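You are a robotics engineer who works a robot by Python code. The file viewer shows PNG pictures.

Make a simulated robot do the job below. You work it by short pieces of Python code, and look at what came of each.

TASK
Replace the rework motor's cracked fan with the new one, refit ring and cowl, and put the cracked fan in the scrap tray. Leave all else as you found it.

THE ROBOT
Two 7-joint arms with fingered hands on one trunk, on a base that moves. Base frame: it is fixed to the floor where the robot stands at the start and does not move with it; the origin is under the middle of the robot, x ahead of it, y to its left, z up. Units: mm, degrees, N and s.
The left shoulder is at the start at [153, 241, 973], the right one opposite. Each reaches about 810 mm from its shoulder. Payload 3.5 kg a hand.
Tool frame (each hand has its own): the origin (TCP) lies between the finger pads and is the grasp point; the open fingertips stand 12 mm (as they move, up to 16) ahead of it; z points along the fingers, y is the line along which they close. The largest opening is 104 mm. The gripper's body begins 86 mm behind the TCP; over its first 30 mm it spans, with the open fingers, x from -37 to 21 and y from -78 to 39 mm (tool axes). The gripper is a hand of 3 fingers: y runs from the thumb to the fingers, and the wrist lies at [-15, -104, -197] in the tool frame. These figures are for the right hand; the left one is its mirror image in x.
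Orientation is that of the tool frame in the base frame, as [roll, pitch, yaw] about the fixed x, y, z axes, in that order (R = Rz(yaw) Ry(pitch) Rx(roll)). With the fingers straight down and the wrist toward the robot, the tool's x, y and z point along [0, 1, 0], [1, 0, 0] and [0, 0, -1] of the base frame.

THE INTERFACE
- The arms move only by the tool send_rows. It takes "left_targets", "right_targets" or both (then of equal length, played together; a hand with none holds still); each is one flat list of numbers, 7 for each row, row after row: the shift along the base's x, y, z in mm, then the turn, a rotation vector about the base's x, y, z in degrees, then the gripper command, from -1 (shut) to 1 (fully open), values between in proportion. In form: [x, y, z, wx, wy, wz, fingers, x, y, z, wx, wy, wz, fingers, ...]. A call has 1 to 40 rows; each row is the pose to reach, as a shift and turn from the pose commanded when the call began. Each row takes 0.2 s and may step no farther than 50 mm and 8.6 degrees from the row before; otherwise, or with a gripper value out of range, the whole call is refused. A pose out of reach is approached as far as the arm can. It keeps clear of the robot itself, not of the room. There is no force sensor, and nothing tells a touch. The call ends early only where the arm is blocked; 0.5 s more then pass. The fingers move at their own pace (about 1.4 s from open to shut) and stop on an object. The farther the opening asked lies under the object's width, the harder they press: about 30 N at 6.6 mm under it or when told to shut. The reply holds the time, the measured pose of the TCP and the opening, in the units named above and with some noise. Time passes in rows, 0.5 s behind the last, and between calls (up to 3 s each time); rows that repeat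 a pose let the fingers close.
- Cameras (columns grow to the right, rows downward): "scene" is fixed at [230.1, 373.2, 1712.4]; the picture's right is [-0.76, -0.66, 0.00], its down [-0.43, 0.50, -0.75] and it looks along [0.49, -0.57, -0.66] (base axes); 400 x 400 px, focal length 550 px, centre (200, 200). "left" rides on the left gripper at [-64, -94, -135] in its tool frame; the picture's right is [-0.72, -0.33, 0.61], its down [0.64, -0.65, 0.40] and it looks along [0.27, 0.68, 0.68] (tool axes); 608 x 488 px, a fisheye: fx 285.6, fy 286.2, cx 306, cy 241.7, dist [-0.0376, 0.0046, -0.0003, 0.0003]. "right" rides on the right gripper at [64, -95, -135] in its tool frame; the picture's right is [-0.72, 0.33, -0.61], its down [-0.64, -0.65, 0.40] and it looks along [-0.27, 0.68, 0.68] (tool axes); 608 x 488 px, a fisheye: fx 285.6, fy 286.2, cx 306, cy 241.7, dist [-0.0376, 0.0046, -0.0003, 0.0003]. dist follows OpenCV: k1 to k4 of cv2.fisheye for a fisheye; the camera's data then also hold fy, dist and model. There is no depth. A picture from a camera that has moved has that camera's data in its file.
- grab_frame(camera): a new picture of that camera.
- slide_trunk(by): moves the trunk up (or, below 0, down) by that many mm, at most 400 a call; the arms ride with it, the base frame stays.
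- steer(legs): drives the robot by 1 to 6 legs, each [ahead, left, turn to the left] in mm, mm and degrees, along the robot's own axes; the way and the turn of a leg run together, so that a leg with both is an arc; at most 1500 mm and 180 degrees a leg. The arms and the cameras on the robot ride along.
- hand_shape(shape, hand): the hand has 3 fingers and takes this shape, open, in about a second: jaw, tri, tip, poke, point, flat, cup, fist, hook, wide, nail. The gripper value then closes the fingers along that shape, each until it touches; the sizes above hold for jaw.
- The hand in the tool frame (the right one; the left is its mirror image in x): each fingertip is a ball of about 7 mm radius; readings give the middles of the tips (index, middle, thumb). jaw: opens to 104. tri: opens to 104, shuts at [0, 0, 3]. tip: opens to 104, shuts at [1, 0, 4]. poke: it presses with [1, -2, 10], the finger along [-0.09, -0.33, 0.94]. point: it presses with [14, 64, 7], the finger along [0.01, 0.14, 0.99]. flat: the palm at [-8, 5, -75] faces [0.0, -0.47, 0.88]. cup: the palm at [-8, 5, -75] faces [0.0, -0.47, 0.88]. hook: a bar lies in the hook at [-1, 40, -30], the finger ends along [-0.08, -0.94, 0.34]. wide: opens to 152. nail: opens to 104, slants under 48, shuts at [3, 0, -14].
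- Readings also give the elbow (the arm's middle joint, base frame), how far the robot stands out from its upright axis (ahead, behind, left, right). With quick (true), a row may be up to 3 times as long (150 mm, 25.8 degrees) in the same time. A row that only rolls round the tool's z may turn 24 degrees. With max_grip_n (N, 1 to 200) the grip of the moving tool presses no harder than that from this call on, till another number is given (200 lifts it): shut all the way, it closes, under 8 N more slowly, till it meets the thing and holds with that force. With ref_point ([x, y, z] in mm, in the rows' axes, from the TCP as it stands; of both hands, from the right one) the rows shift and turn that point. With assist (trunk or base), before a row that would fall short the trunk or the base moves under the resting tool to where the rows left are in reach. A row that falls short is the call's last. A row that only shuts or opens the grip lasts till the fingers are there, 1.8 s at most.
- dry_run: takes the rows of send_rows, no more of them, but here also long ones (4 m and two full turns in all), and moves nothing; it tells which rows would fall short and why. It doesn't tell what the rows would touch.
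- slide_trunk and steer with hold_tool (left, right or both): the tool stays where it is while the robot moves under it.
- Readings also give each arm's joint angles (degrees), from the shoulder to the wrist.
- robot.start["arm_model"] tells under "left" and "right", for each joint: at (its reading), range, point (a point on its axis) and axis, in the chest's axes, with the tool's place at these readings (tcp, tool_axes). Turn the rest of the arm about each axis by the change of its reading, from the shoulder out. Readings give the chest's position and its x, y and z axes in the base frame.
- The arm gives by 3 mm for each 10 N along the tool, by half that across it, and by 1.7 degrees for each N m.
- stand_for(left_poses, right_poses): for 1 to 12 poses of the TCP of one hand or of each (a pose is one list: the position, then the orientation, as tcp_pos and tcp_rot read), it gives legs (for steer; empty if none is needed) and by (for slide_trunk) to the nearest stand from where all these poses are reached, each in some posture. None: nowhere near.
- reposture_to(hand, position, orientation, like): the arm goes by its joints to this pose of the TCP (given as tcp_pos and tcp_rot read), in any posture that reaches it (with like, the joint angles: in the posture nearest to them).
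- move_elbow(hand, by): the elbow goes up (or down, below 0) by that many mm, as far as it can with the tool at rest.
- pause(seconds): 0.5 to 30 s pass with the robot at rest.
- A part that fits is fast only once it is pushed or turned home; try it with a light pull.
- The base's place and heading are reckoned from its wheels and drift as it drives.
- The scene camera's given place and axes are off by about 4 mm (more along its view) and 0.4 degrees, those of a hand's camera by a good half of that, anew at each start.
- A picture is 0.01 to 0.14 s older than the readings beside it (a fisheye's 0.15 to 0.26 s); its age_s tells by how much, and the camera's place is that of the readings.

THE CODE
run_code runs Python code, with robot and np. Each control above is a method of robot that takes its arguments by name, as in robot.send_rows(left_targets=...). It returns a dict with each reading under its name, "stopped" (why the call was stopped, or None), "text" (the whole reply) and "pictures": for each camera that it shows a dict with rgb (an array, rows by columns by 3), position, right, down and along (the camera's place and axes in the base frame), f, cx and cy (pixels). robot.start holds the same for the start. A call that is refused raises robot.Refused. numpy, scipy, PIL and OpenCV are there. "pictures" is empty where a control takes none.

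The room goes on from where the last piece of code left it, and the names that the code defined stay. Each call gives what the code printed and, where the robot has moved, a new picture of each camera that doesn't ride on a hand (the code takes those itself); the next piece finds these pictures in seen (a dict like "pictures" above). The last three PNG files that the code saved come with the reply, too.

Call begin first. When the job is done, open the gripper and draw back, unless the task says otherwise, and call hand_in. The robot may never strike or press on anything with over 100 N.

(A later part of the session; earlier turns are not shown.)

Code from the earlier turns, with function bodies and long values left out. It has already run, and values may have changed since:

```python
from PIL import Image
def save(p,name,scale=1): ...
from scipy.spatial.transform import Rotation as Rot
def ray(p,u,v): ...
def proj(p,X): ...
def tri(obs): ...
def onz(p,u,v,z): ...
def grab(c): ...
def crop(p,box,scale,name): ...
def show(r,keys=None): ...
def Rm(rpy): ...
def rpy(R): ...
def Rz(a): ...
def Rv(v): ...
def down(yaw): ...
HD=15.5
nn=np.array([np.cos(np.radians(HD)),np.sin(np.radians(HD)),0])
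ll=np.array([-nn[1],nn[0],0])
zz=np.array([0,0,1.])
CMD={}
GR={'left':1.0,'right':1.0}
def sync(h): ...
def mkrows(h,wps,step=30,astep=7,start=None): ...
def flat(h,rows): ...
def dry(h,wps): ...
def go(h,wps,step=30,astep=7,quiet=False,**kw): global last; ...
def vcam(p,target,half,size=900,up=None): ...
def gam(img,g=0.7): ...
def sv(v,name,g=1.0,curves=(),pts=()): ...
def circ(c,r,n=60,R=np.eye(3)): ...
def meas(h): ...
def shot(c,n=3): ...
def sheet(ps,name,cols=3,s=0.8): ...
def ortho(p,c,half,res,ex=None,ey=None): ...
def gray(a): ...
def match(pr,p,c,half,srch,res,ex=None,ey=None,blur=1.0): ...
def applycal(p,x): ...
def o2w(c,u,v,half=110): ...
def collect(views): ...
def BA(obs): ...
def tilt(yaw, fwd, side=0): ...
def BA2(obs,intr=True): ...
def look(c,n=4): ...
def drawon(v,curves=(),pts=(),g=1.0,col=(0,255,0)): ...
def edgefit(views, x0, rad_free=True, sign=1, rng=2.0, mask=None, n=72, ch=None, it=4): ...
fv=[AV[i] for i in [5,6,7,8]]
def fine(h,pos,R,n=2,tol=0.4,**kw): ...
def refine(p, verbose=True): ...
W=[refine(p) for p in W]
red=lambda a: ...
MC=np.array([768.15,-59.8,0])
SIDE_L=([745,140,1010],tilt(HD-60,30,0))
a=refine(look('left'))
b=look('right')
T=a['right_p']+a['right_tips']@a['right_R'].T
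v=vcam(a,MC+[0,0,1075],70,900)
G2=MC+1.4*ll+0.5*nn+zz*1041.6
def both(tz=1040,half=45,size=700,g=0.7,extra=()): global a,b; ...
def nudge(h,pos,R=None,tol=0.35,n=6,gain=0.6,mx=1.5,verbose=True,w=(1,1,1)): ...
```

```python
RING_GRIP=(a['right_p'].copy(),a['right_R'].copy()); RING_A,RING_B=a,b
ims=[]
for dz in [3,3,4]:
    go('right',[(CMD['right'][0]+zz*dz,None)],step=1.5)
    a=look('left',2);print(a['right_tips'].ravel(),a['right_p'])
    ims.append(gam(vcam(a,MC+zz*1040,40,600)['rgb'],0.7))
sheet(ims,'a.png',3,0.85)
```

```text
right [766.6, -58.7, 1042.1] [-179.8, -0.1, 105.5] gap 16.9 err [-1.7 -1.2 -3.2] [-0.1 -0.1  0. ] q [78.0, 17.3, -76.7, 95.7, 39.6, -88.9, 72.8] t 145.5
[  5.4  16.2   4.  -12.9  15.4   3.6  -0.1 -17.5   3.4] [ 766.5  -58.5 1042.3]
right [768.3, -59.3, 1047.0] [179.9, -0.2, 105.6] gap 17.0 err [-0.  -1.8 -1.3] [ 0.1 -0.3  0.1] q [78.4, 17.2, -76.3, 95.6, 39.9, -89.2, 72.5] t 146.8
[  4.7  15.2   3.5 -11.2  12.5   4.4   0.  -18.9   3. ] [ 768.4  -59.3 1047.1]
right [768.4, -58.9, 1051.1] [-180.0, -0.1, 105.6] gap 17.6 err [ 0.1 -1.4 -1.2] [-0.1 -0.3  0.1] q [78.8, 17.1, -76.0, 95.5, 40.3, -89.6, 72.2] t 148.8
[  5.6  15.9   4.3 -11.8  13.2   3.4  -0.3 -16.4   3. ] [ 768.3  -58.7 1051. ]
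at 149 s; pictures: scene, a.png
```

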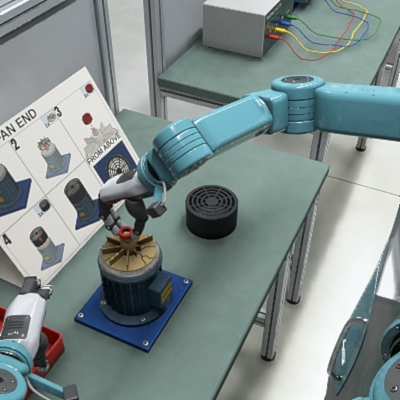

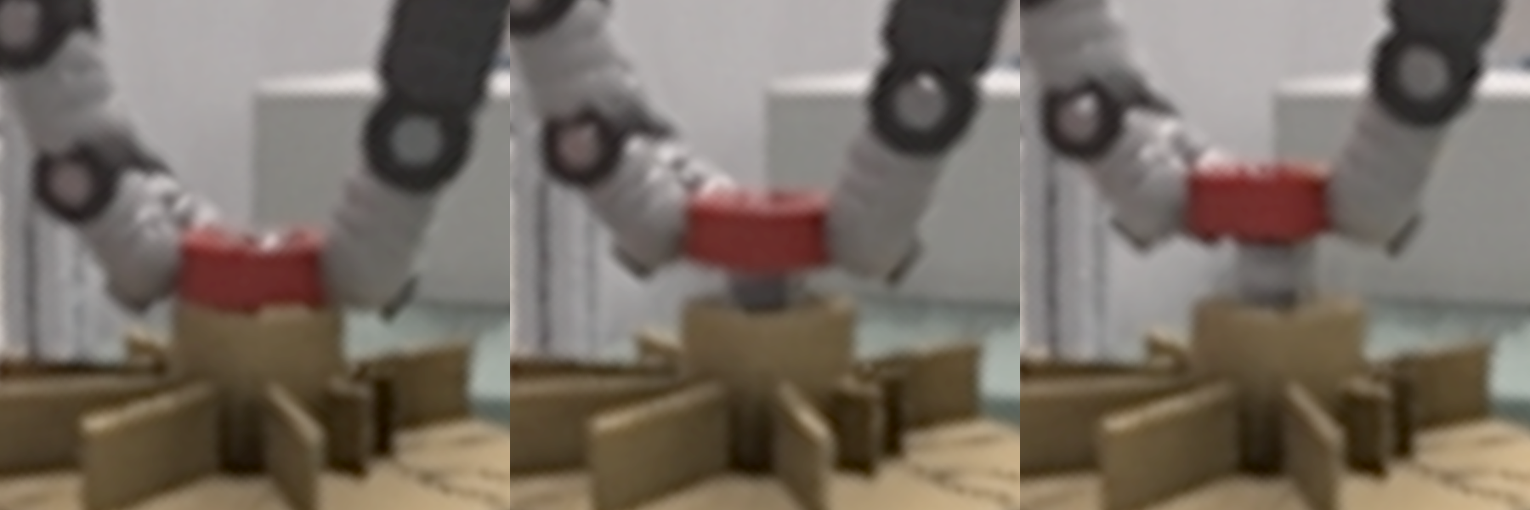

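```python
go('right',[(CMD['right'][0]+zz*6,None)],step=2)
both(1045); RING_UP=(a,b)
go('right',[(CMD['right'][0]+zz*30,None)],step=8)
go('right',[([770,-200,1080],down(HD+20))],step=15,astep=4)
SIDE_R=([800,-230,1010],tilt(HD+55,25,0))
dry('right',[SIDE_R])
b=look('right');print(b['right_tips'].ravel())
def inhand(p,h,c=(0,0,4),half=35,size=700):
    return vcam(p,p[h+'_p']+p[h+'_R']@np.array(c,float),half,size,up=-p[h+'_R'][:,2])
sheet([inhand(RING_B,'right'),inhand(b,'right')],'b.png',2,1)
```

```text
right [767.9, -57.8, 1058.5] [179.9, -0.1, 105.6] gap 17.4 err [-0.4 -0.3  0.2] [-0.  -0.4  0.1] q [79.3, 16.9, -75.5, 95.6, 40.8, -90.4, 72.1] t 150.2
right [768.6, -58.9, 1087.3] [179.9, -0.1, 105.6] gap 17.5 err [ 0.3 -1.4 -1. ] [-0.  -0.4  0.1] q [81.8, 16.6, -73.2, 95.9, 43.2, -93.0, 70.9] t 152.3
right [770.0, -202.0, 1079.1] [179.9, 0.2, 125.5] gap 17.3 err [ 0.  -2.  -0.9] [-0.1 -0.2  0. ] q [76.1, 48.3, -67.4, 115.8, 56.7, -76.2, 44.6] t 154.8
every row is in reach
right fingertips at the last pose, as now bent (base frame): [[801.0, -215.0, 1013.0], [815.0, -222.0, 1011.0], [795.0, -246.0, 999.0]]
[  5.   16.4   2.7 -11.8  13.2   3.4  -0.7 -17.8   3.1]
at 155 s; pictures: scene, a.png, b.png
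```

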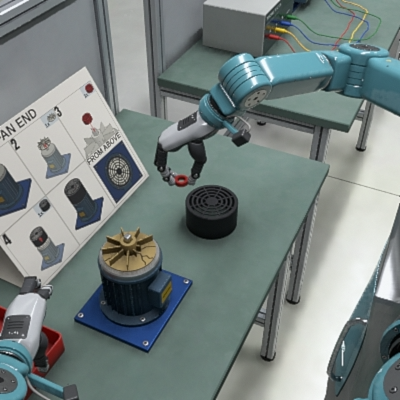

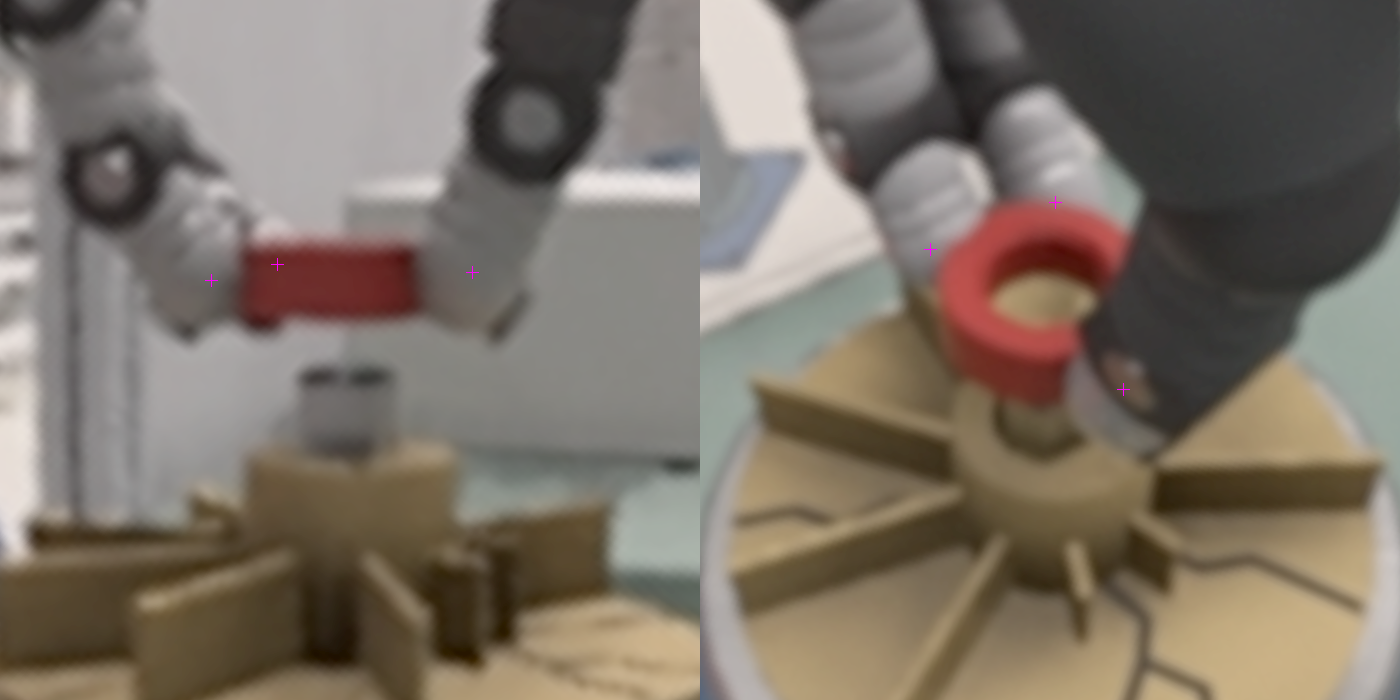

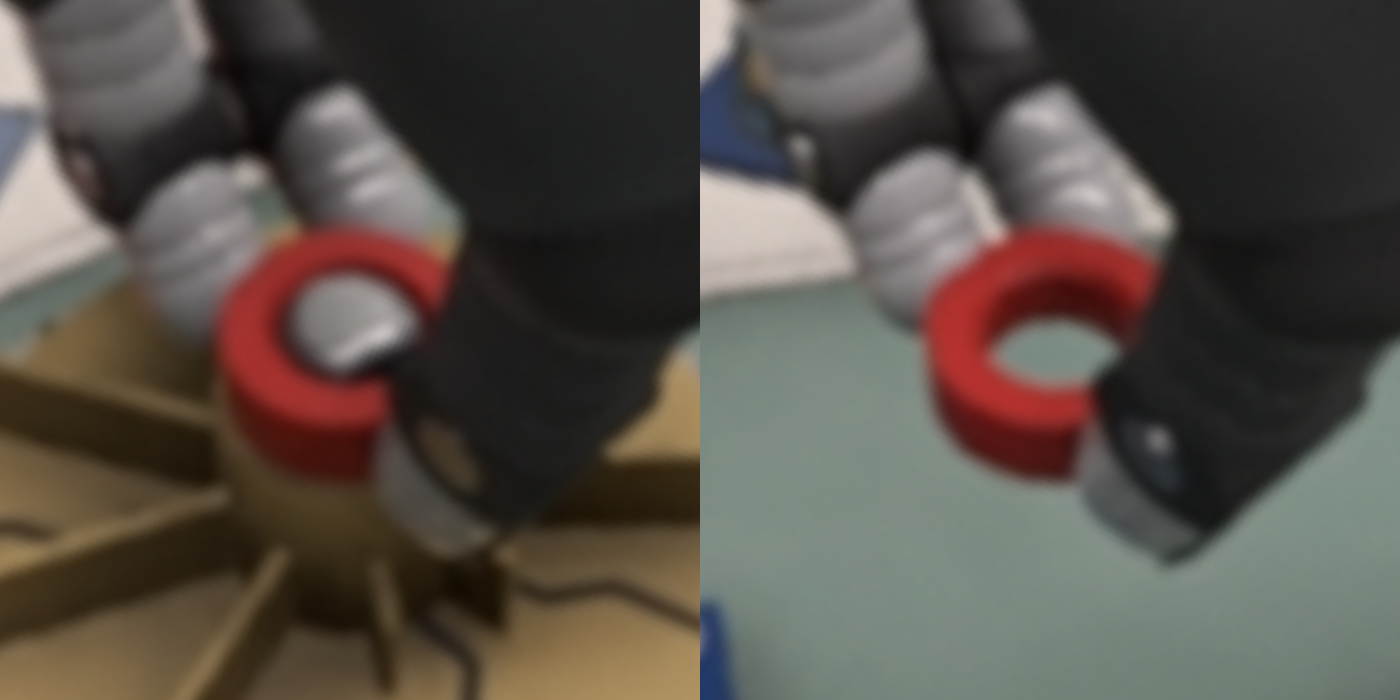

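```python
SIDE_R=([850,-245,1010],tilt(HD+60,30,0))
go('right',[SIDE_R],step=15,astep=4)
b=refine(look('right'));print(b['position'])
sheet([gam(vcam(b,MC+zz*1030,60,700)['rgb']),inhand(b,'right')],'b.png',2,1)
FC=np.array([621.63,274.95,0])
from scipy.ndimage import map_coordinates
def blade_phase(p,c,ztop,R=np.eye(3),rr=(20,44),ch=None):
    g=gray(p['rgb']) if ch is None else ch(p['rgb'].astype(np.float32))
    t=np.radians(np.arange(0,360,0.25));r=np.linspace(rr[0],rr[1],25)
    X=np.array(c)+zz*ztop+r[None,:,None]*(np.cos(t)[:,None,None]*R[:,0]+np.sin(t)[:,None,None]*R[:,1])
    uv=proj(p,X.reshape(-1,3));I=map_coordinates(g,[uv[:,1],uv[:,0]],order=3).reshape(len(t),-1).mean(1)
    from scipy.ndimage import gaussian_filter1d as gf
    H=gf(I,3,mode='wrap')-gf(I,14,mode='wrap')
    F=H.reshape(9,160).mean(0);k=F.argmax()
    return k*0.25,F.max()
for p in fv: print(blade_phase(p,FC,875))
for p in W[1:]: print('old',blade_phase(p,MC,1019))
ex=np.array([1.,0,0]);ey=np.array([0,-1.,0])
sheet([ortho(p,FC+zz*888,18,0.06,ex,ey) for p in fv[:3]],'a.png',3,0.85)
```

```text
right [850.4, -247.6, 1009.5] [149.9, 0.3, 165.0] gap 16.1 err [ 0.4 -2.6 -0.5] [ 0.  -0.3 -0.5] q [51.5, 52.3, -51.5, 78.9, 124.7, -44.3, -69.0] t 158.4
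refine 8 [ 0.04  0.35  1.08 -0.05  0.   -0.02] 0.07586059605858964
[ 748.48 -379.52 1079.04]
(np.float64(33.75), np.float32(23.35445))
(np.float64(34.0), np.float32(23.529634))
(np.float64(33.75), np.float32(12.97553))
(np.float64(33.5), np.float32(6.16614))
old (np.float64(14.75), np.float32(13.050894))
old (np.float64(14.75), np.float32(21.520876))
old (np.float64(15.0), np.float32(16.983803))
at 159 s; pictures: scene, b.png, a.png
```

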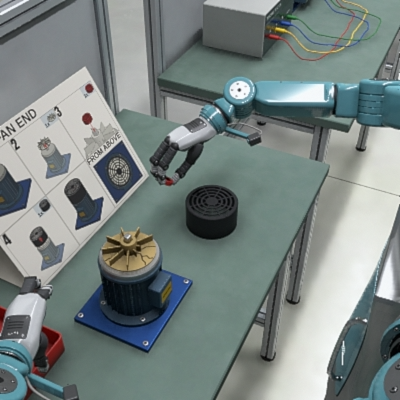

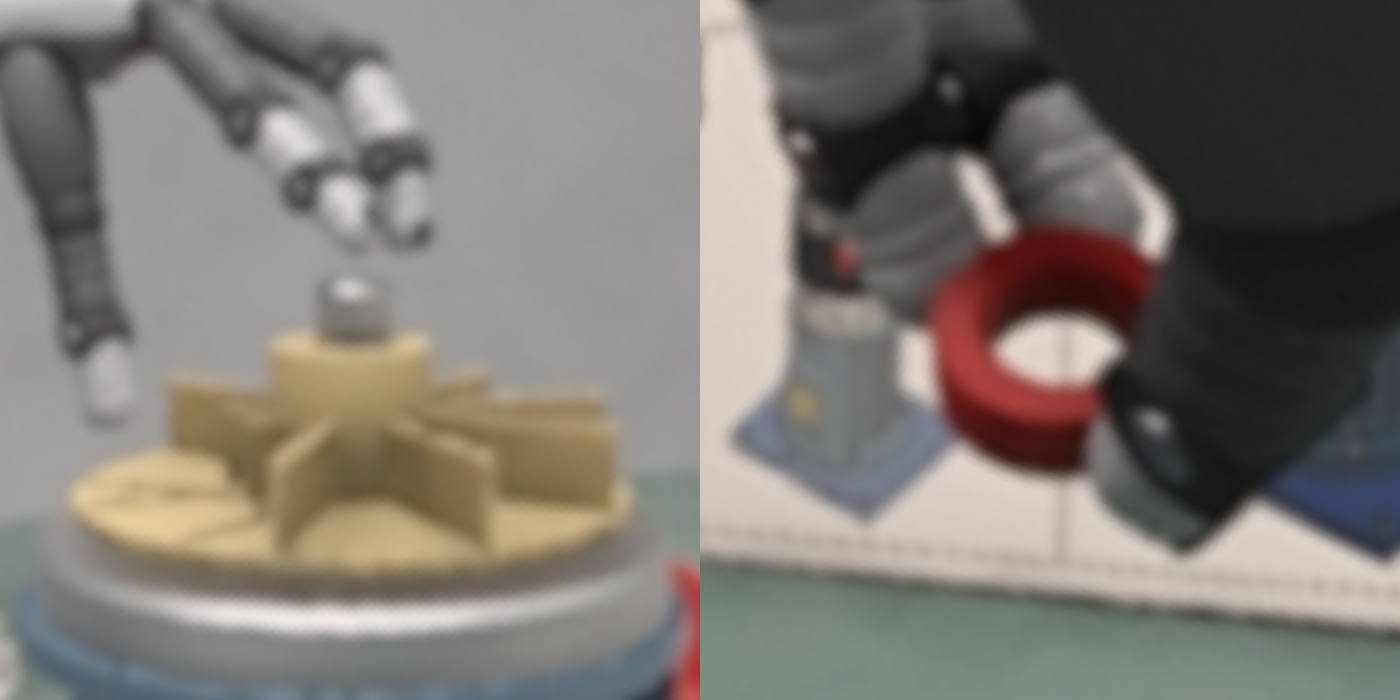

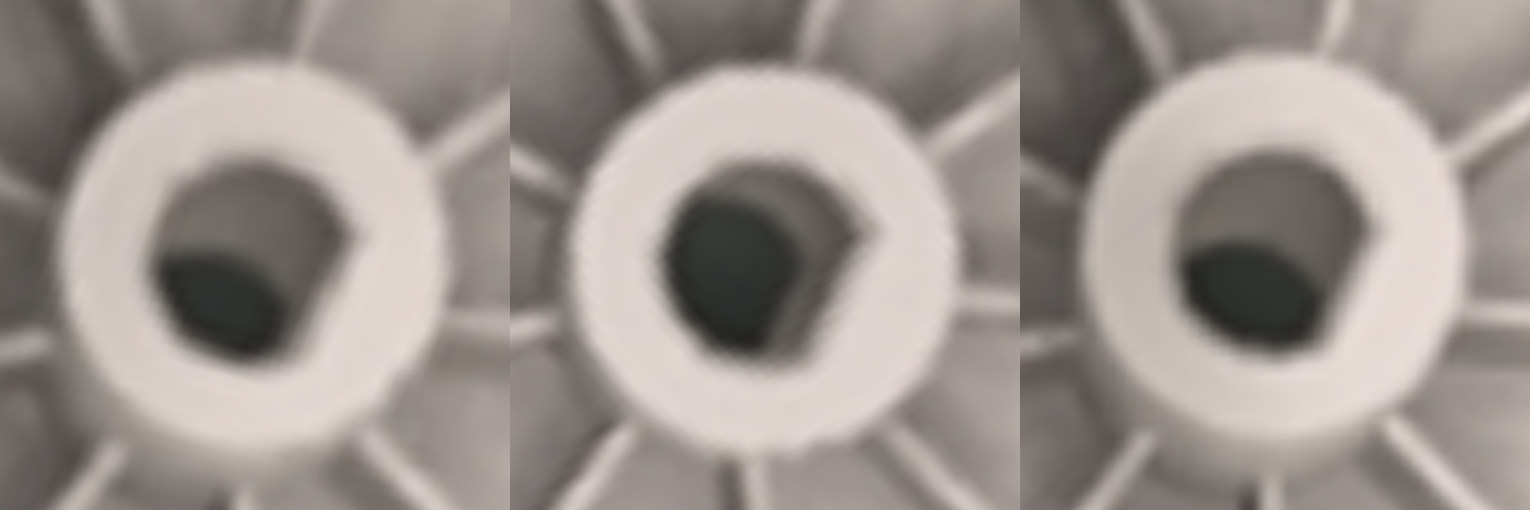

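```python
go('left',[([720,130,1100],down(-25))],step=30)
def dryseq(h,wps):
    rows=mkrows(h,wps,step=200,astep=40)
    r=robot.dry_run(**{h+'_targets':flat(h,rows)});print(len(rows),r['text'][:600]);return r
for y1 in [33.8,73.8,113.8]:
    print('---',y1)
    dryseq('left',[(FC+zz*1000,down(20)),(FC+zz*1000,down(y1)),(FC+zz*887,down(y1)),(FC+zz*1000,down(y1)),([700,100,1090],down(y1-70)),(MC+zz*1090,down(y1-138.9)),(MC+zz*1028,down(y1-138.9))])
```

```text
left [721.1, 131.7, 1099.3] [179.8, -0.3, 65.3] gap 103.8 err [ 1.1  1.7 -0.7] [ 0.2 -0.3  0.3] q [87.1, 46.9, -76.3, 98.4, 79.0, -62.5, 11.3] t 160.6
--- 33.8
10 left hand would fall short: row 10 (row 10: the arm is stretched; short by 11.0 mm and 0.0 degrees; the last pose is in reach with the trunk moved by -50.0 mm; with assist the robot looks for a place from which the rows are in reach)
left fingertips at the last pose, as now bent (base frame): [[748.0, -114.0, 1025.0], [764.0, -119.0, 1024.0], [784.0, -2.0, 1026.0]]
--- 73.8
11 every row is in reach
left fingertips at the last pose, as now bent (base frame): [[788.0, -114.0, 1025.0], [803.0, -108.0, 1024.0], [744.0, -6.0, 1026.0]]
--- 113.8
12 every row is in reach
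left fingertips at the last pose, as now bent (base frame): [[819.0, -89.0, 1025.0], [827.0, -74.0, 1024.0], [715.0, -34.0, 1026.0]]
at 161 s; pictures: scene
```

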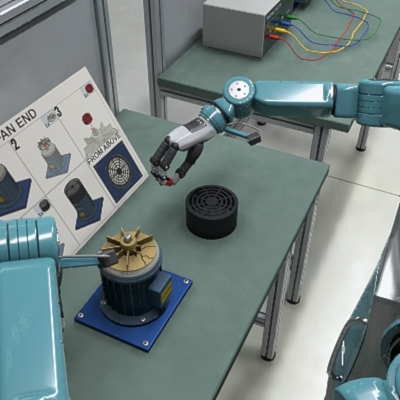

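```python
go('right',[([845,-235,985],tilt(HD+60,38,0))],step=15,astep=4)
YP=-65.1;RP=down(YP)
G3=MC-RP@np.array([1.2,-0.5,0])+zz*1030.5
go('left',[(None,None,-0.1)])
go('left',[(G3+zz*60,RP)],step=25)
go('left',[(G3+zz*20,RP)],step=10)
go('left',[(G3,RP)],step=4)
both(1030,55);print(a['left_p']-G3,b['position'],a['r']['left_elbow'])
```

```text
right [845.0, -238.1, 985.1] [141.8, 0.3, 165.0] gap 15.6 err [ 0.  -3.1  0.1] [ 0.1 -0.3 -0.5] q [42.1, 47.8, -43.4, 74.8, 132.9, -44.8, -83.4] t 161.5
left [721.2, 131.6, 1099.2] [179.7, -0.4, 65.1] gap 37.9 err [ 1.2  1.6 -0.8] [ 0.2 -0.4  0.1] q [87.0, 46.9, -76.3, 98.4, 79.1, -62.4, 11.1] t 162.9
left [768.7, -59.8, 1089.9] [179.7, 0.1, 24.8] gap 47.5 err [ 1.4  1.  -0.6] [-0.3 -0.  -0.1] q [87.6, 13.1, -75.6, 68.2, 96.9, -66.3, -29.9] t 165.0
left [766.5, -61.9, 1050.5] [179.6, 0.1, 24.9] gap 47.5 err [-0.8 -1.1  0. ] [-0.4 -0.1  0. ] q [83.4, 13.2, -76.5, 68.3, 94.5, -63.2, -31.3] t 166.2
left [767.6, -60.7, 1031.2] [179.5, 0.1, 24.9] gap 47.5 err [0.3 0.1 0.7] [-0.5 -0.1  0. ] q [81.3, 13.2, -76.8, 67.8, 93.5, -61.7, -32.4] t 167.5
[ 0.13 -0.24  0.6 ] [ 740.53 -379.31 1031.21] [496.0, 188.1, 1214.5]
at 169 s; pictures: scene, a.png
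```

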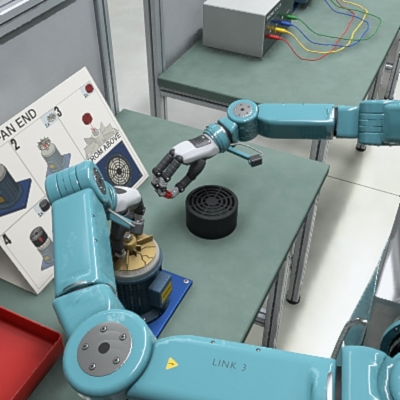

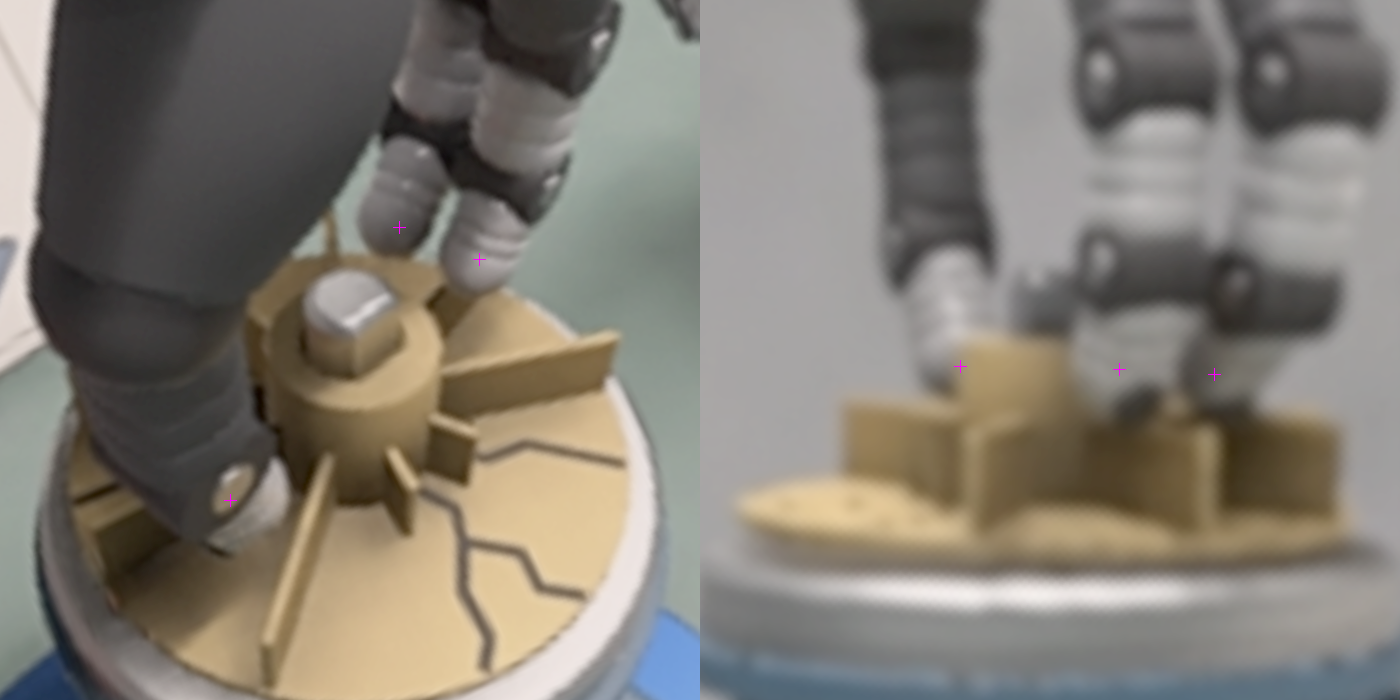

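```python
OLD_OPEN=(a,b)
go('left',[(CMD['left'][0]-zz*1.2,None)])
go('left',[(None,None,-0.4)],max_grip_n=25)
go('left',[(None,None,-0.8),(None,None,-0.8),(None,None,-0.8)])
both(1030,55);OLD_GRIP=(a,b);print(a['left_tips'].ravel(),a['left_p'])
ims=[]
for dz in [3,3,4]:
    go('left',[(CMD['left'][0]+zz*dz,None)],step=1.5)
    b=look('right',2);print(b['left_tips'].ravel(),b['left_p'])
    ims.append(gam(vcam(b,MC+zz*1025,60,600)['rgb'],0.8))
sheet(ims,'b.png',3,0.85)
```

```text
left [767.5, -61.1, 1030.9] [179.4, 0.1, 24.9] gap 47.5 err [ 0.2 -0.3  1.6] [-0.6 -0.2  0. ] q [81.3, 13.3, -76.8, 67.9, 93.5, -61.6, -32.4] t 168.9
left [766.4, -60.1, 1029.4] [179.6, 0.3, 24.9] gap 28.2 err [-0.9  0.7  0.1] [-0.5  0.1  0. ] q [81.1, 13.3, -76.9, 68.0, 93.4, -61.7, -32.3] t 170.4
left [766.0, -60.4, 1029.2] [179.6, 0.2, 24.8] gap 22.8 err [-1.3  0.4 -0.1] [-0.4  0.  -0.1] q [81.1, 13.3, -76.9, 68.0, 93.4, -61.7, -32.3] t 171.4
[ -5.3  17.    2.9  11.4  17.8   2.7  -0.4 -18.5   1.9] [ 765.9  -60.3 1029.2]
left [765.9, -60.3, 1029.7] [179.7, 0.1, 24.7] gap 22.0 err [-1.4  0.5 -2.6] [-0.3 -0.  -0.2] q [81.2, 13.3, -76.9, 68.1, 93.4, -61.8, -32.2] t 173.1
[ -5.3  17.    2.9  11.4  17.8   2.7  -0.4 -18.5   1.9] [ 766.3  -60.1 1030.7]
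left [766.9, -59.7, 1033.0] [180.0, -0.1, 24.8] gap 21.9 err [-0.4  1.1 -2.3] [ 0.  -0.1 -0.1] q [81.6, 13.3, -77.0, 68.5, 93.1, -62.1, -31.6] t 174.4
[ -5.3  17.    2.9  10.9  17.1   4.3  -0.2 -18.4   2. ] [ 766.9  -59.7 1033.1]
left [765.5, -59.9, 1037.7] [-179.9, 0.0, 24.8] gap 21.7 err [-1.8  0.9 -1.6] [ 0.1  0.  -0.1] q [81.9, 13.2, -76.8, 68.4, 93.3, -62.6, -31.7] t 176.0
[ -5.3  17.    2.9  10.9  17.1   4.3  -0.2 -18.4   2. ] [ 765.5  -59.9 1037.8]
at 176 s; pictures: scene, a.png, b.png
```

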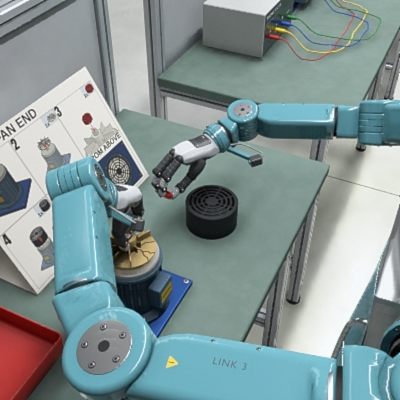

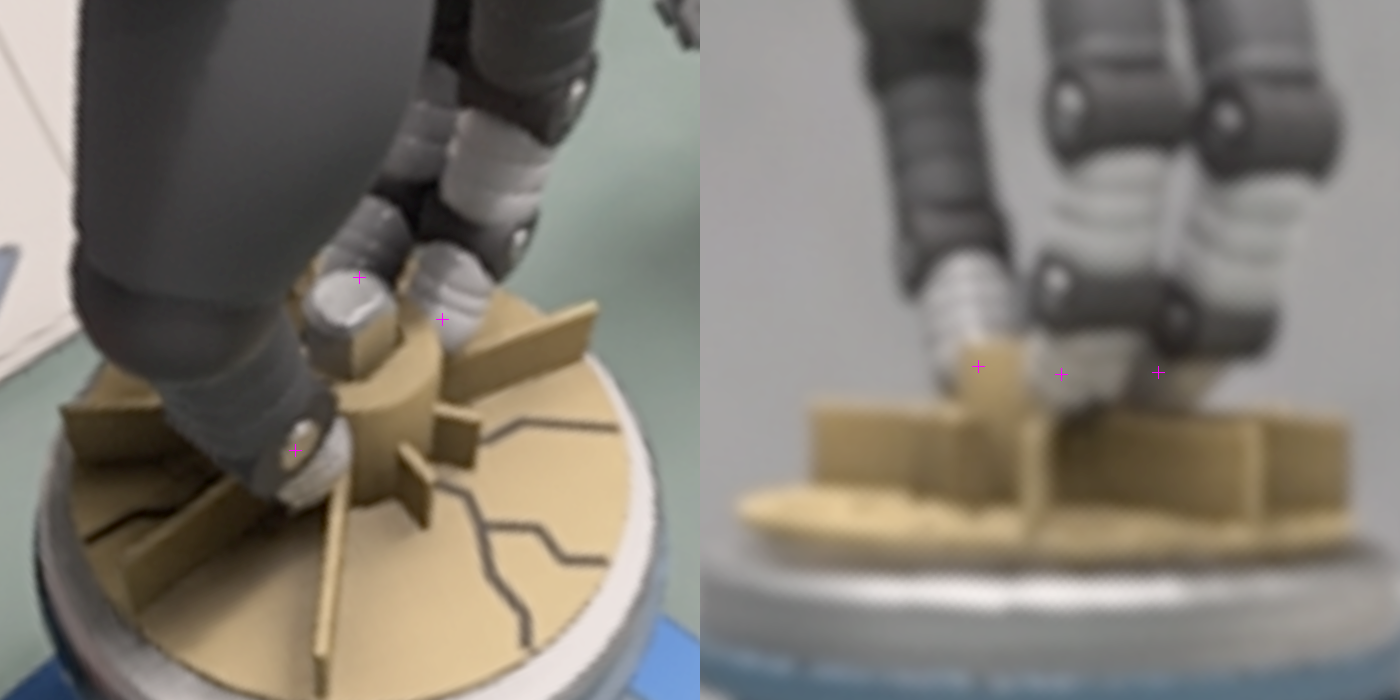

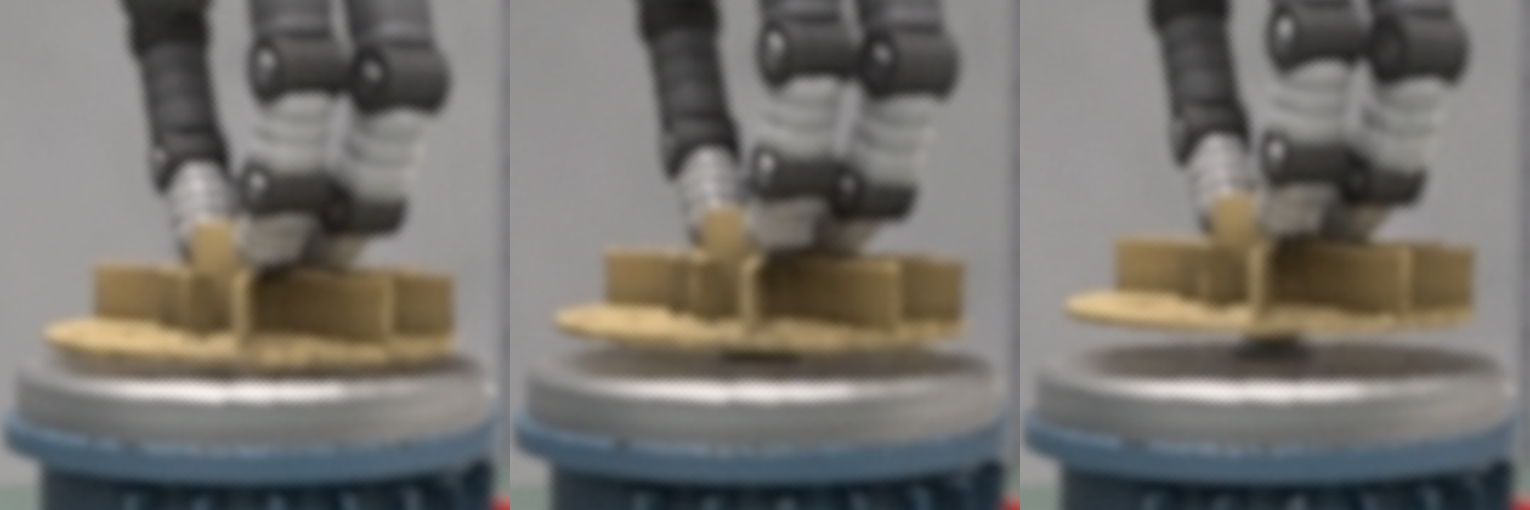

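```python
ims=[]
for dz in [12,12,12]:
    go('left',[(CMD['left'][0]+zz*dz,None)],step=2)
    b=look('right',2);print(b['left_tips'].ravel(),b['left_p'])
    ims.append(gam(vcam(b,MC+zz*1035,60,600)['rgb'],0.8))
sheet(ims,'b.png',3,0.85)
both(1050,60);OLD_UP=(a,b)
```

```text
left [765.3, -60.8, 1048.1] [-179.9, -0.1, 24.7] gap 21.7 err [-2.  -0.  -3.2] [ 0.1 -0.  -0.2] q [82.9, 13.3, -76.2, 68.7, 93.6, -63.7, -31.0] t 177.9
[ -5.3  17.    2.9  10.9  17.1   4.3  -0.2 -18.4   2. ] [ 765.3  -60.8 1048.6]
left [766.5, -59.4, 1062.0] [-179.9, 0.0, 24.8] gap 22.1 err [-0.8  1.4 -1.3] [ 0.1  0.  -0.1] q [84.1, 13.1, -75.5, 68.7, 94.1, -64.9, -30.4] t 180.0
[ -6.7  16.7   2.5   9.7  18.3   5.    0.8 -18.3   2.7] [ 766.7  -59.3 1062.1]
left [767.2, -60.5, 1075.5] [179.9, -0.2, 24.9] gap 22.2 err [-0.1  0.3  0.2] [-0.  -0.2 -0. ] q [85.6, 13.2, -76.0, 68.7, 95.2, -65.0, -30.1] t 182.2
[ -6.7  16.7   2.5   9.9  18.    3.6  -0.2 -17.8   1.3] [ 767.3  -60.4 1075.2]
at 184 s; pictures: scene, b.png, a.png
```

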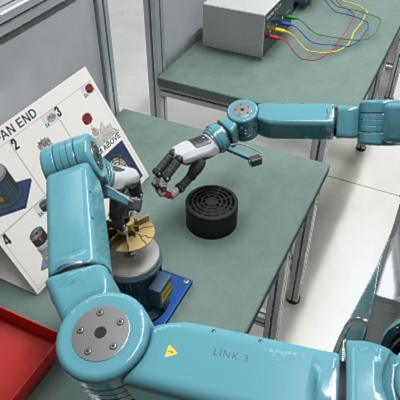

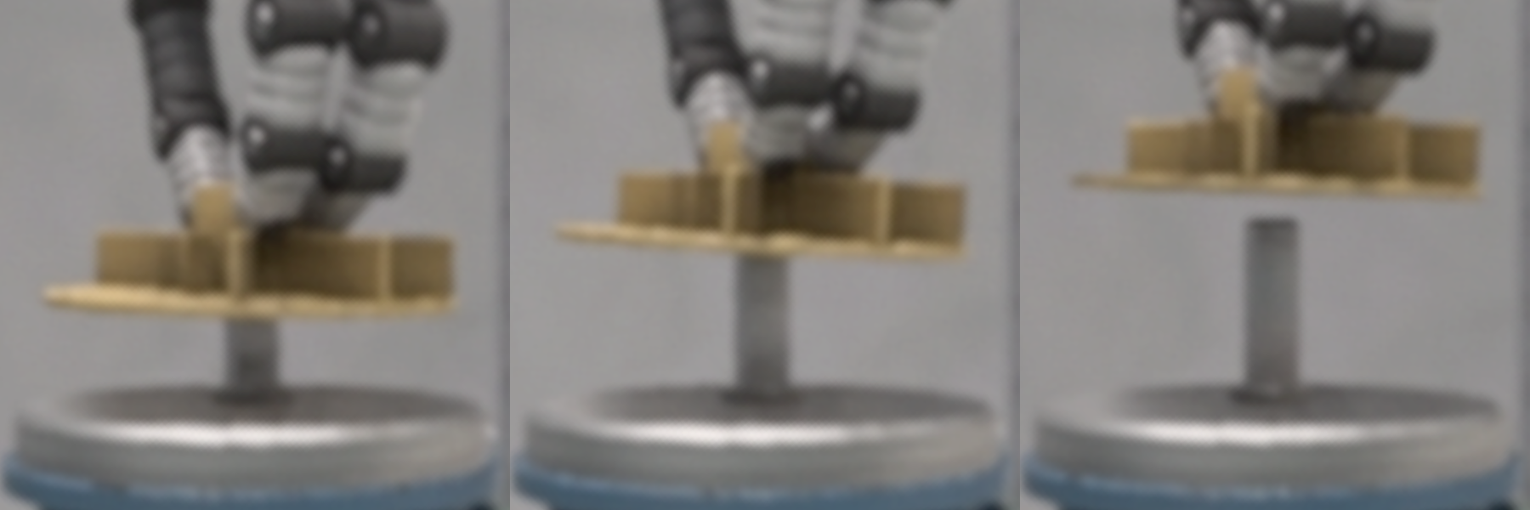

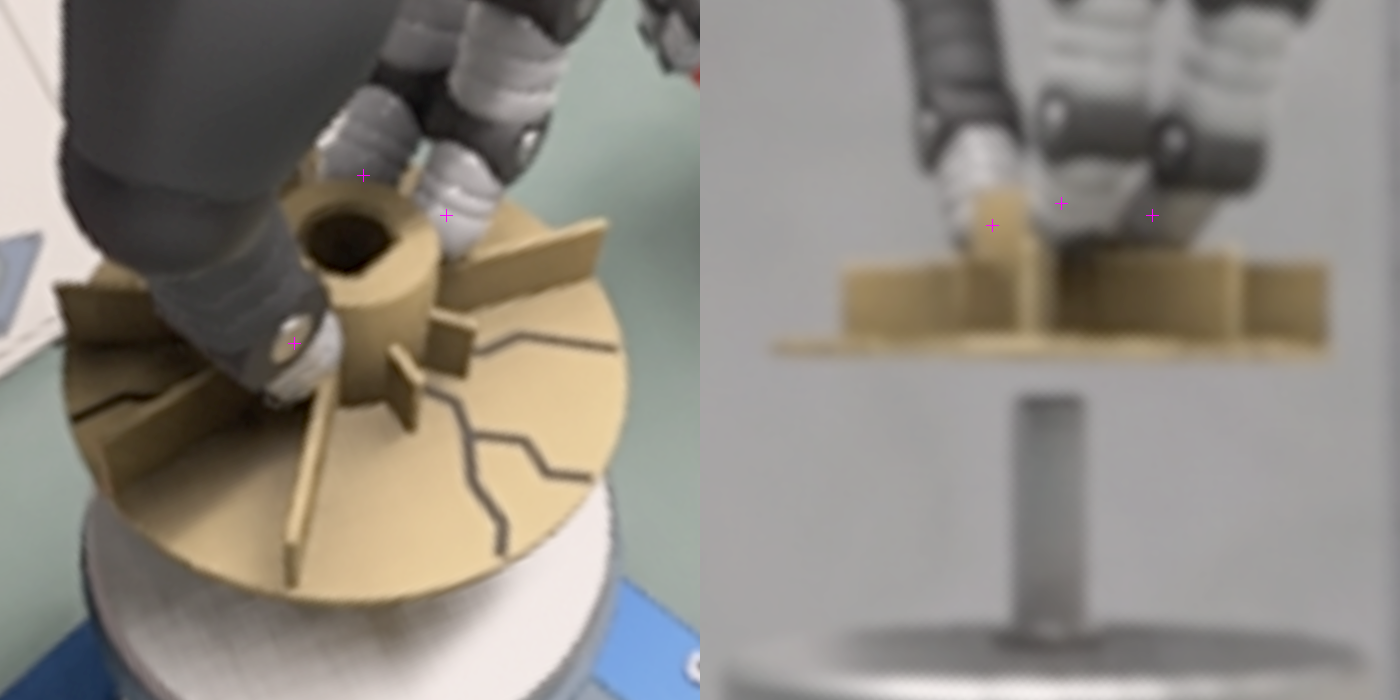

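```python
OP=np.array([655,135,0.])
go('left',[(CMD['left'][0]+zz*15,None)],step=8)
go('left',[(OP+zz*1085,down(0))],step=20,astep=6)
go('left',[(OP+zz*905,None)],step=20)
for z in [895,891,889,887,885,883]:
    go('left',[(OP+zz*z,None)],step=3)
    if last['left_tcp_pos'][2]-z>2.2: break
a=look('left');save(a,'left.png',2)
```

```text
left [767.7, -59.4, 1090.4] [179.9, -0.2, 24.9] gap 22.2 err [0.4 1.4 0.1] [-0.  -0.2 -0. ] q [87.0, 13.3, -75.2, 68.9, 95.7, -66.5, -29.5] t 184.5
left [654.5, 133.8, 1084.3] [179.8, 0.2, 90.3] gap 22.2 err [-0.5 -1.2 -0.7] [-0.2 -0.2  0.3] q [86.3, 55.5, -79.9, 121.7, 58.6, -71.9, 53.8] t 187.4
left [655.7, 135.0, 905.3] [179.8, 0.1, 90.2] gap 22.5 err [0.7 0.  0.3] [-0.1 -0.2  0.2] q [66.1, 51.2, -88.9, 111.1, 32.7, -54.6, 60.9] t 189.8
left [653.9, 134.9, 893.6] [179.8, 0.1, 90.2] gap 22.0 err [-1.1 -0.1 -1.4] [-0.1 -0.2  0.2] q [64.9, 50.7, -89.1, 109.6, 31.4, -53.4, 61.2] t 191.0
left [656.2, 135.4, 890.9] [179.8, 0.1, 90.2] gap 22.0 err [ 1.2  0.4 -0.1] [-0.1 -0.2  0.2] q [64.5, 50.5, -89.1, 109.3, 31.0, -53.1, 61.3] t 191.8
left [657.5, 136.3, 889.9] [179.8, 0.1, 90.2] gap 22.0 err [2.5 1.3 0.9] [-0.1 -0.2  0.2] q [65.2, 50.3, -90.5, 108.7, 30.6, -52.4, 62.2] t 192.5
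left [656.6, 135.3, 887.8] [179.8, 0.1, 90.2] gap 22.0 err [1.6 0.3 0.8] [-0.1 -0.2  0.2] q [65.0, 50.2, -90.5, 108.5, 30.5, -52.2, 62.2] t 193.0
left [656.2, 135.3, 887.2] [179.7, 0.1, 90.2] gap 22.0 err [1.2 0.3 2.2] [-0.1 -0.3  0.2] q [64.7, 50.2, -90.5, 108.4, 30.2, -52.0, 62.3] t 193.5
at 194 s; pictures: scene, left.png
```

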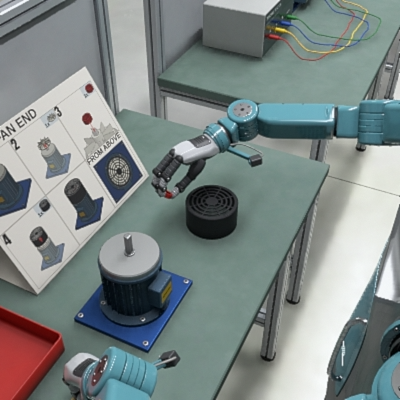

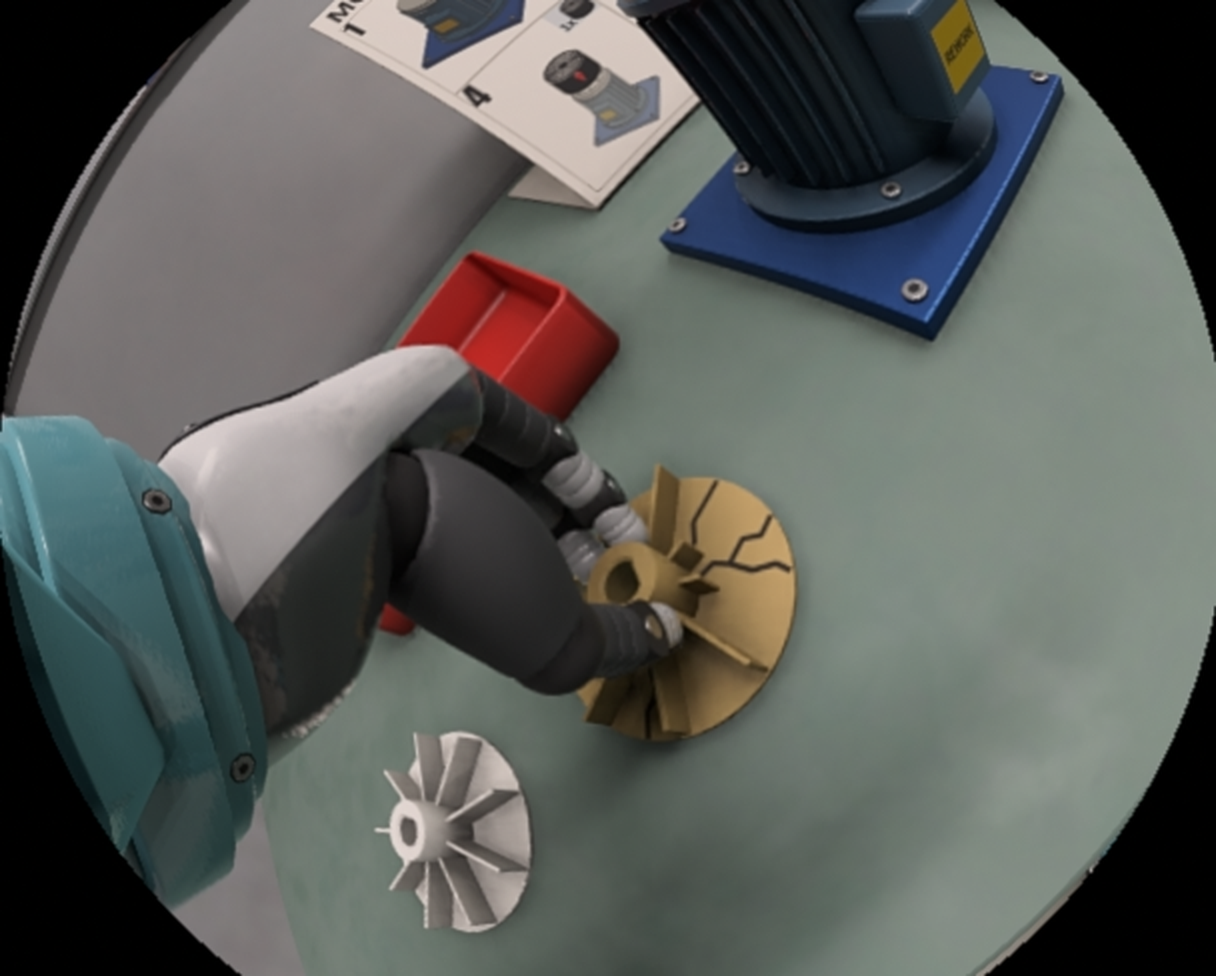

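```python
go('left',[(OP+zz*886.5,None)])
go('left',[(None,None,-0.45)])
go('left',[(None,None,-0.1)])
go('left',[(OP+zz*930,None)],step=10)
OLD_T=[refine(look('left'))]
go('left',[(OP+zz*1090,None)],step=30)
Wn=[]
for pos,R in [([760,20,1075],down(HD-35)),([825,5,1070],down(HD-10))]:
    go('left',[(pos,R)],step=25);Wn.append(refine(look('left',6)))
sheet([ortho(p,MC+[0,0,1041.5],12,0.04) for p in Wn+[W[2]]],'a.png',3,0.85)
sheet([vcam(p,MC+zz*1020,40,700) for p in Wn],'b.png',2,1)
sv(vcam(OLD_T[0],OP+zz*875,80,700),'c.png')
```

```text
left [656.0, 135.4, 887.3] [179.6, 0.0, 90.1] gap 22.0 err [1.  0.4 0.8] [ 0.  -0.4  0.1] q [64.7, 50.2, -90.4, 108.5, 30.0, -52.0, 62.4] t 194.4
left [656.0, 135.4, 887.0] [179.7, 0.0, 90.1] gap 29.6 err [1.  0.4 0.5] [ 0.  -0.3  0.1] q [64.8, 50.2, -90.5, 108.4, 30.3, -52.1, 62.2] t 195.5
left [656.1, 135.3, 887.1] [179.7, 0.0, 90.1] gap 44.8 err [1.1 0.3 0.6] [ 0.  -0.3  0.1] q [64.8, 50.2, -90.5, 108.4, 30.3, -52.1, 62.2] t 196.2
left [656.0, 135.3, 930.9] [179.7, 0.0, 90.2] gap 44.9 err [1.  0.3 0.9] [ 0.  -0.3  0.2] q [68.8, 52.4, -88.2, 113.6, 35.9, -56.8, 60.1] t 197.6
refine 10 [ 0.49  0.68 -1.21 -0.01 -0.02 -0.02] 0.052230366263557926
left [656.1, 135.8, 1090.3] [179.7, 0.0, 90.1] gap 44.9 err [1.1 0.8 0.3] [ 0.  -0.3  0.1] q [86.6, 55.3, -78.8, 121.5, 59.7, -72.8, 53.0] t 199.7
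left [759.8, 19.5, 1075.7] [179.9, 0.2, 70.7] gap 44.9 err [-0.2 -0.5  0.7] [-0.2 -0.   0.2] q [88.0, 28.6, -81.9, 93.3, 65.6, -63.1, 32.9] t 201.6
refine 24 [-0.14  0.24 -0.64  0.02 -0.04 -0.11] 0.033066577785405116
left [826.2, 3.7, 1071.5] [179.9, 0.0, 95.8] gap 44.9 err [ 1.2 -1.3  1.5] [ 0.  -0.1  0.3] q [89.1, 12.8, -83.2, 74.2, 53.8, -71.1, 55.1] t 203.4
refine 29 [ 0.03 -0.5  -0.89  0.04 -0.07 -0.02] 0.03942239680974069
at 204 s; pictures: scene, a.png, b.png, c.png
```

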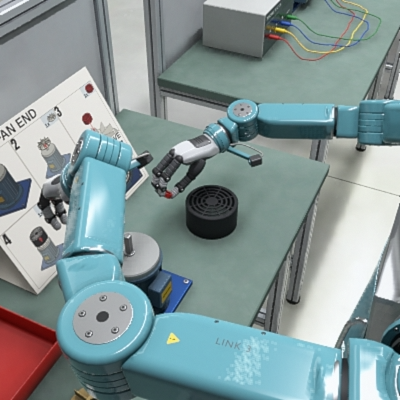

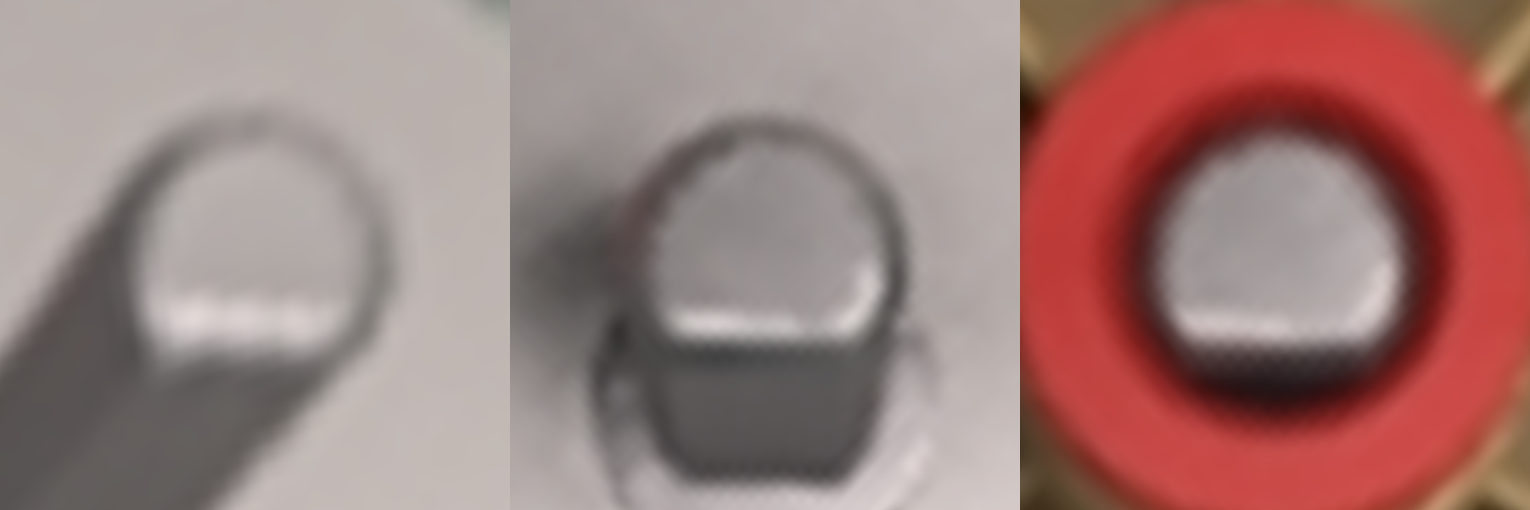

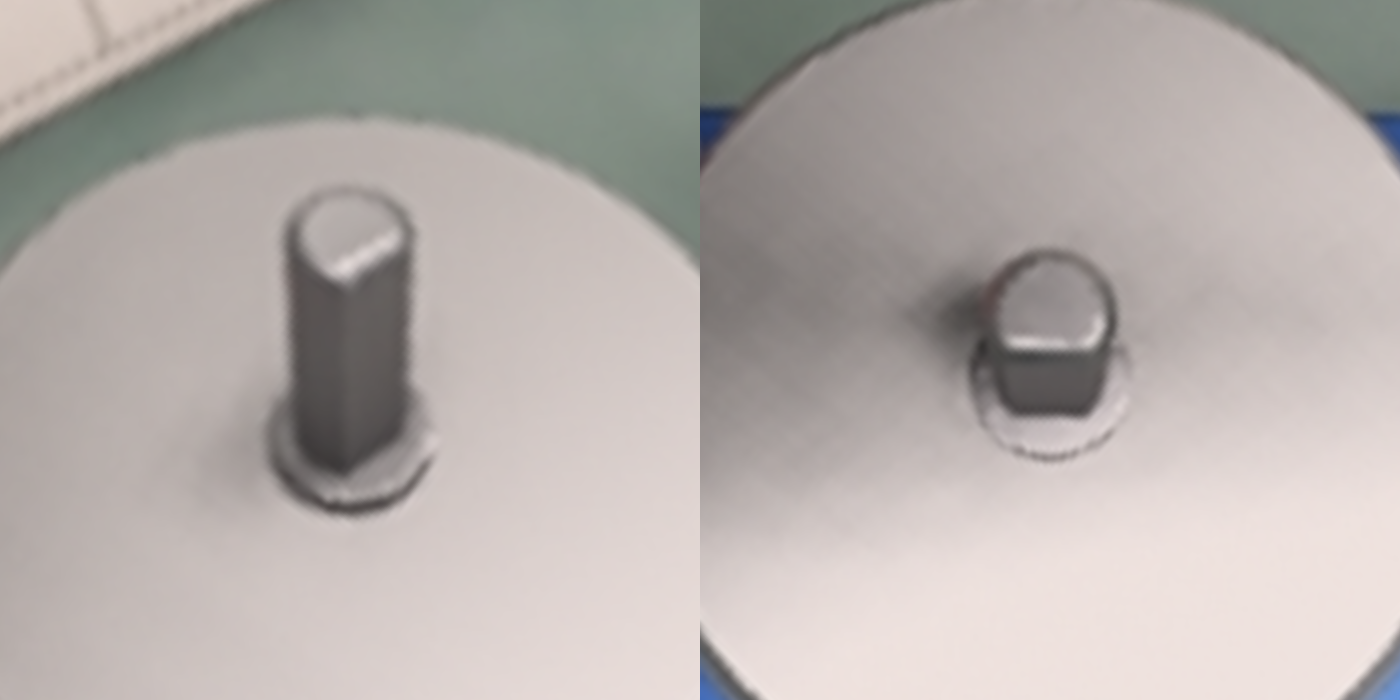

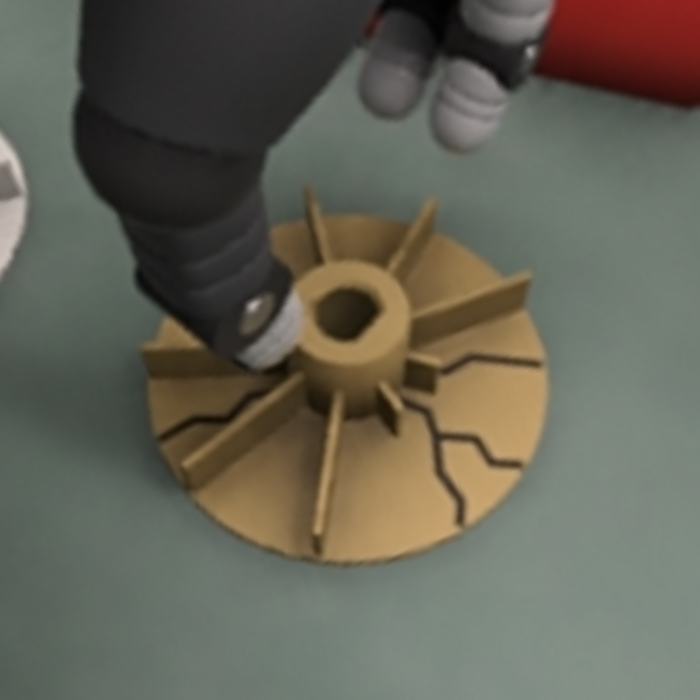

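```python
go('left',[([700,130,1090],down(0))],step=30)
RK=down(73.8)
G4=FC-RK@np.array([1.5,0,0])+zz*886.3
go('left',[(G4+zz*150,down(20)),(G4+zz*100,RK)],step=25)
a1=refine(look('left'))
go('left',[(G4+zz*25,RK)],step=15)
a2=look('left');show(a2['r'],['left'])
print(edgefit([a2],[FC[0],FC[1],863.2,47.9],rad_free=False,sign=1,rng=3),blade_phase(a2,FC,875))
sheet([drawon(vcam(p,FC+zz*880,60,700),[circ(FC+zz*888,14),circ(FC+zz*863.2,48)]) for p in (a1,a2)],'a.png',2,1)
```

```text
left [700.9, 131.5, 1090.7] [179.9, -0.1, 90.2] gap 44.9 err [0.9 1.5 0.7] [ 0.1 -0.1  0.2] q [88.7, 48.3, -80.8, 110.6, 60.5, -70.7, 49.8] t 205.6
left [623.4, 275.0, 985.2] [-179.9, 0.2, 164.0] gap 44.9 err [ 0.3  0.5 -1.1] [-0.2 -0.2  0.2] q [74.8, 53.3, -83.1, 109.3, 42.1, -100.4, 112.5] t 208.9
refine: too few
left [623.6, 276.1, 911.4] [-179.9, 0.1, 163.9] gap 44.9 err [0.5 1.6 0.1] [-0.1 -0.1  0.1] q [68.0, 50.5, -87.3, 102.7, 35.5, -92.1, 115.9] t 211.0
stopped None
left_tcp_pos [623.9, 276.1, 911.8]
left_tcp_rot [179.9, 0.1, 163.8]
left_finger_gap 44.9
left_joint angles [68.0, 50.5, -87.3, 102.7, 35.5, -92.1, 115.8]
left_elbow [355.2, 325.9, 1182.0]
trunk travel left (down, up) [-373.0, 381.0]
(array([621.13, 276.5 , 862.25,  47.9 ]), 67, np.float64(0.135872770331801)) (np.float64(37.75), np.float32(3.797264))
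at 211 s; pictures: scene, a.png
```

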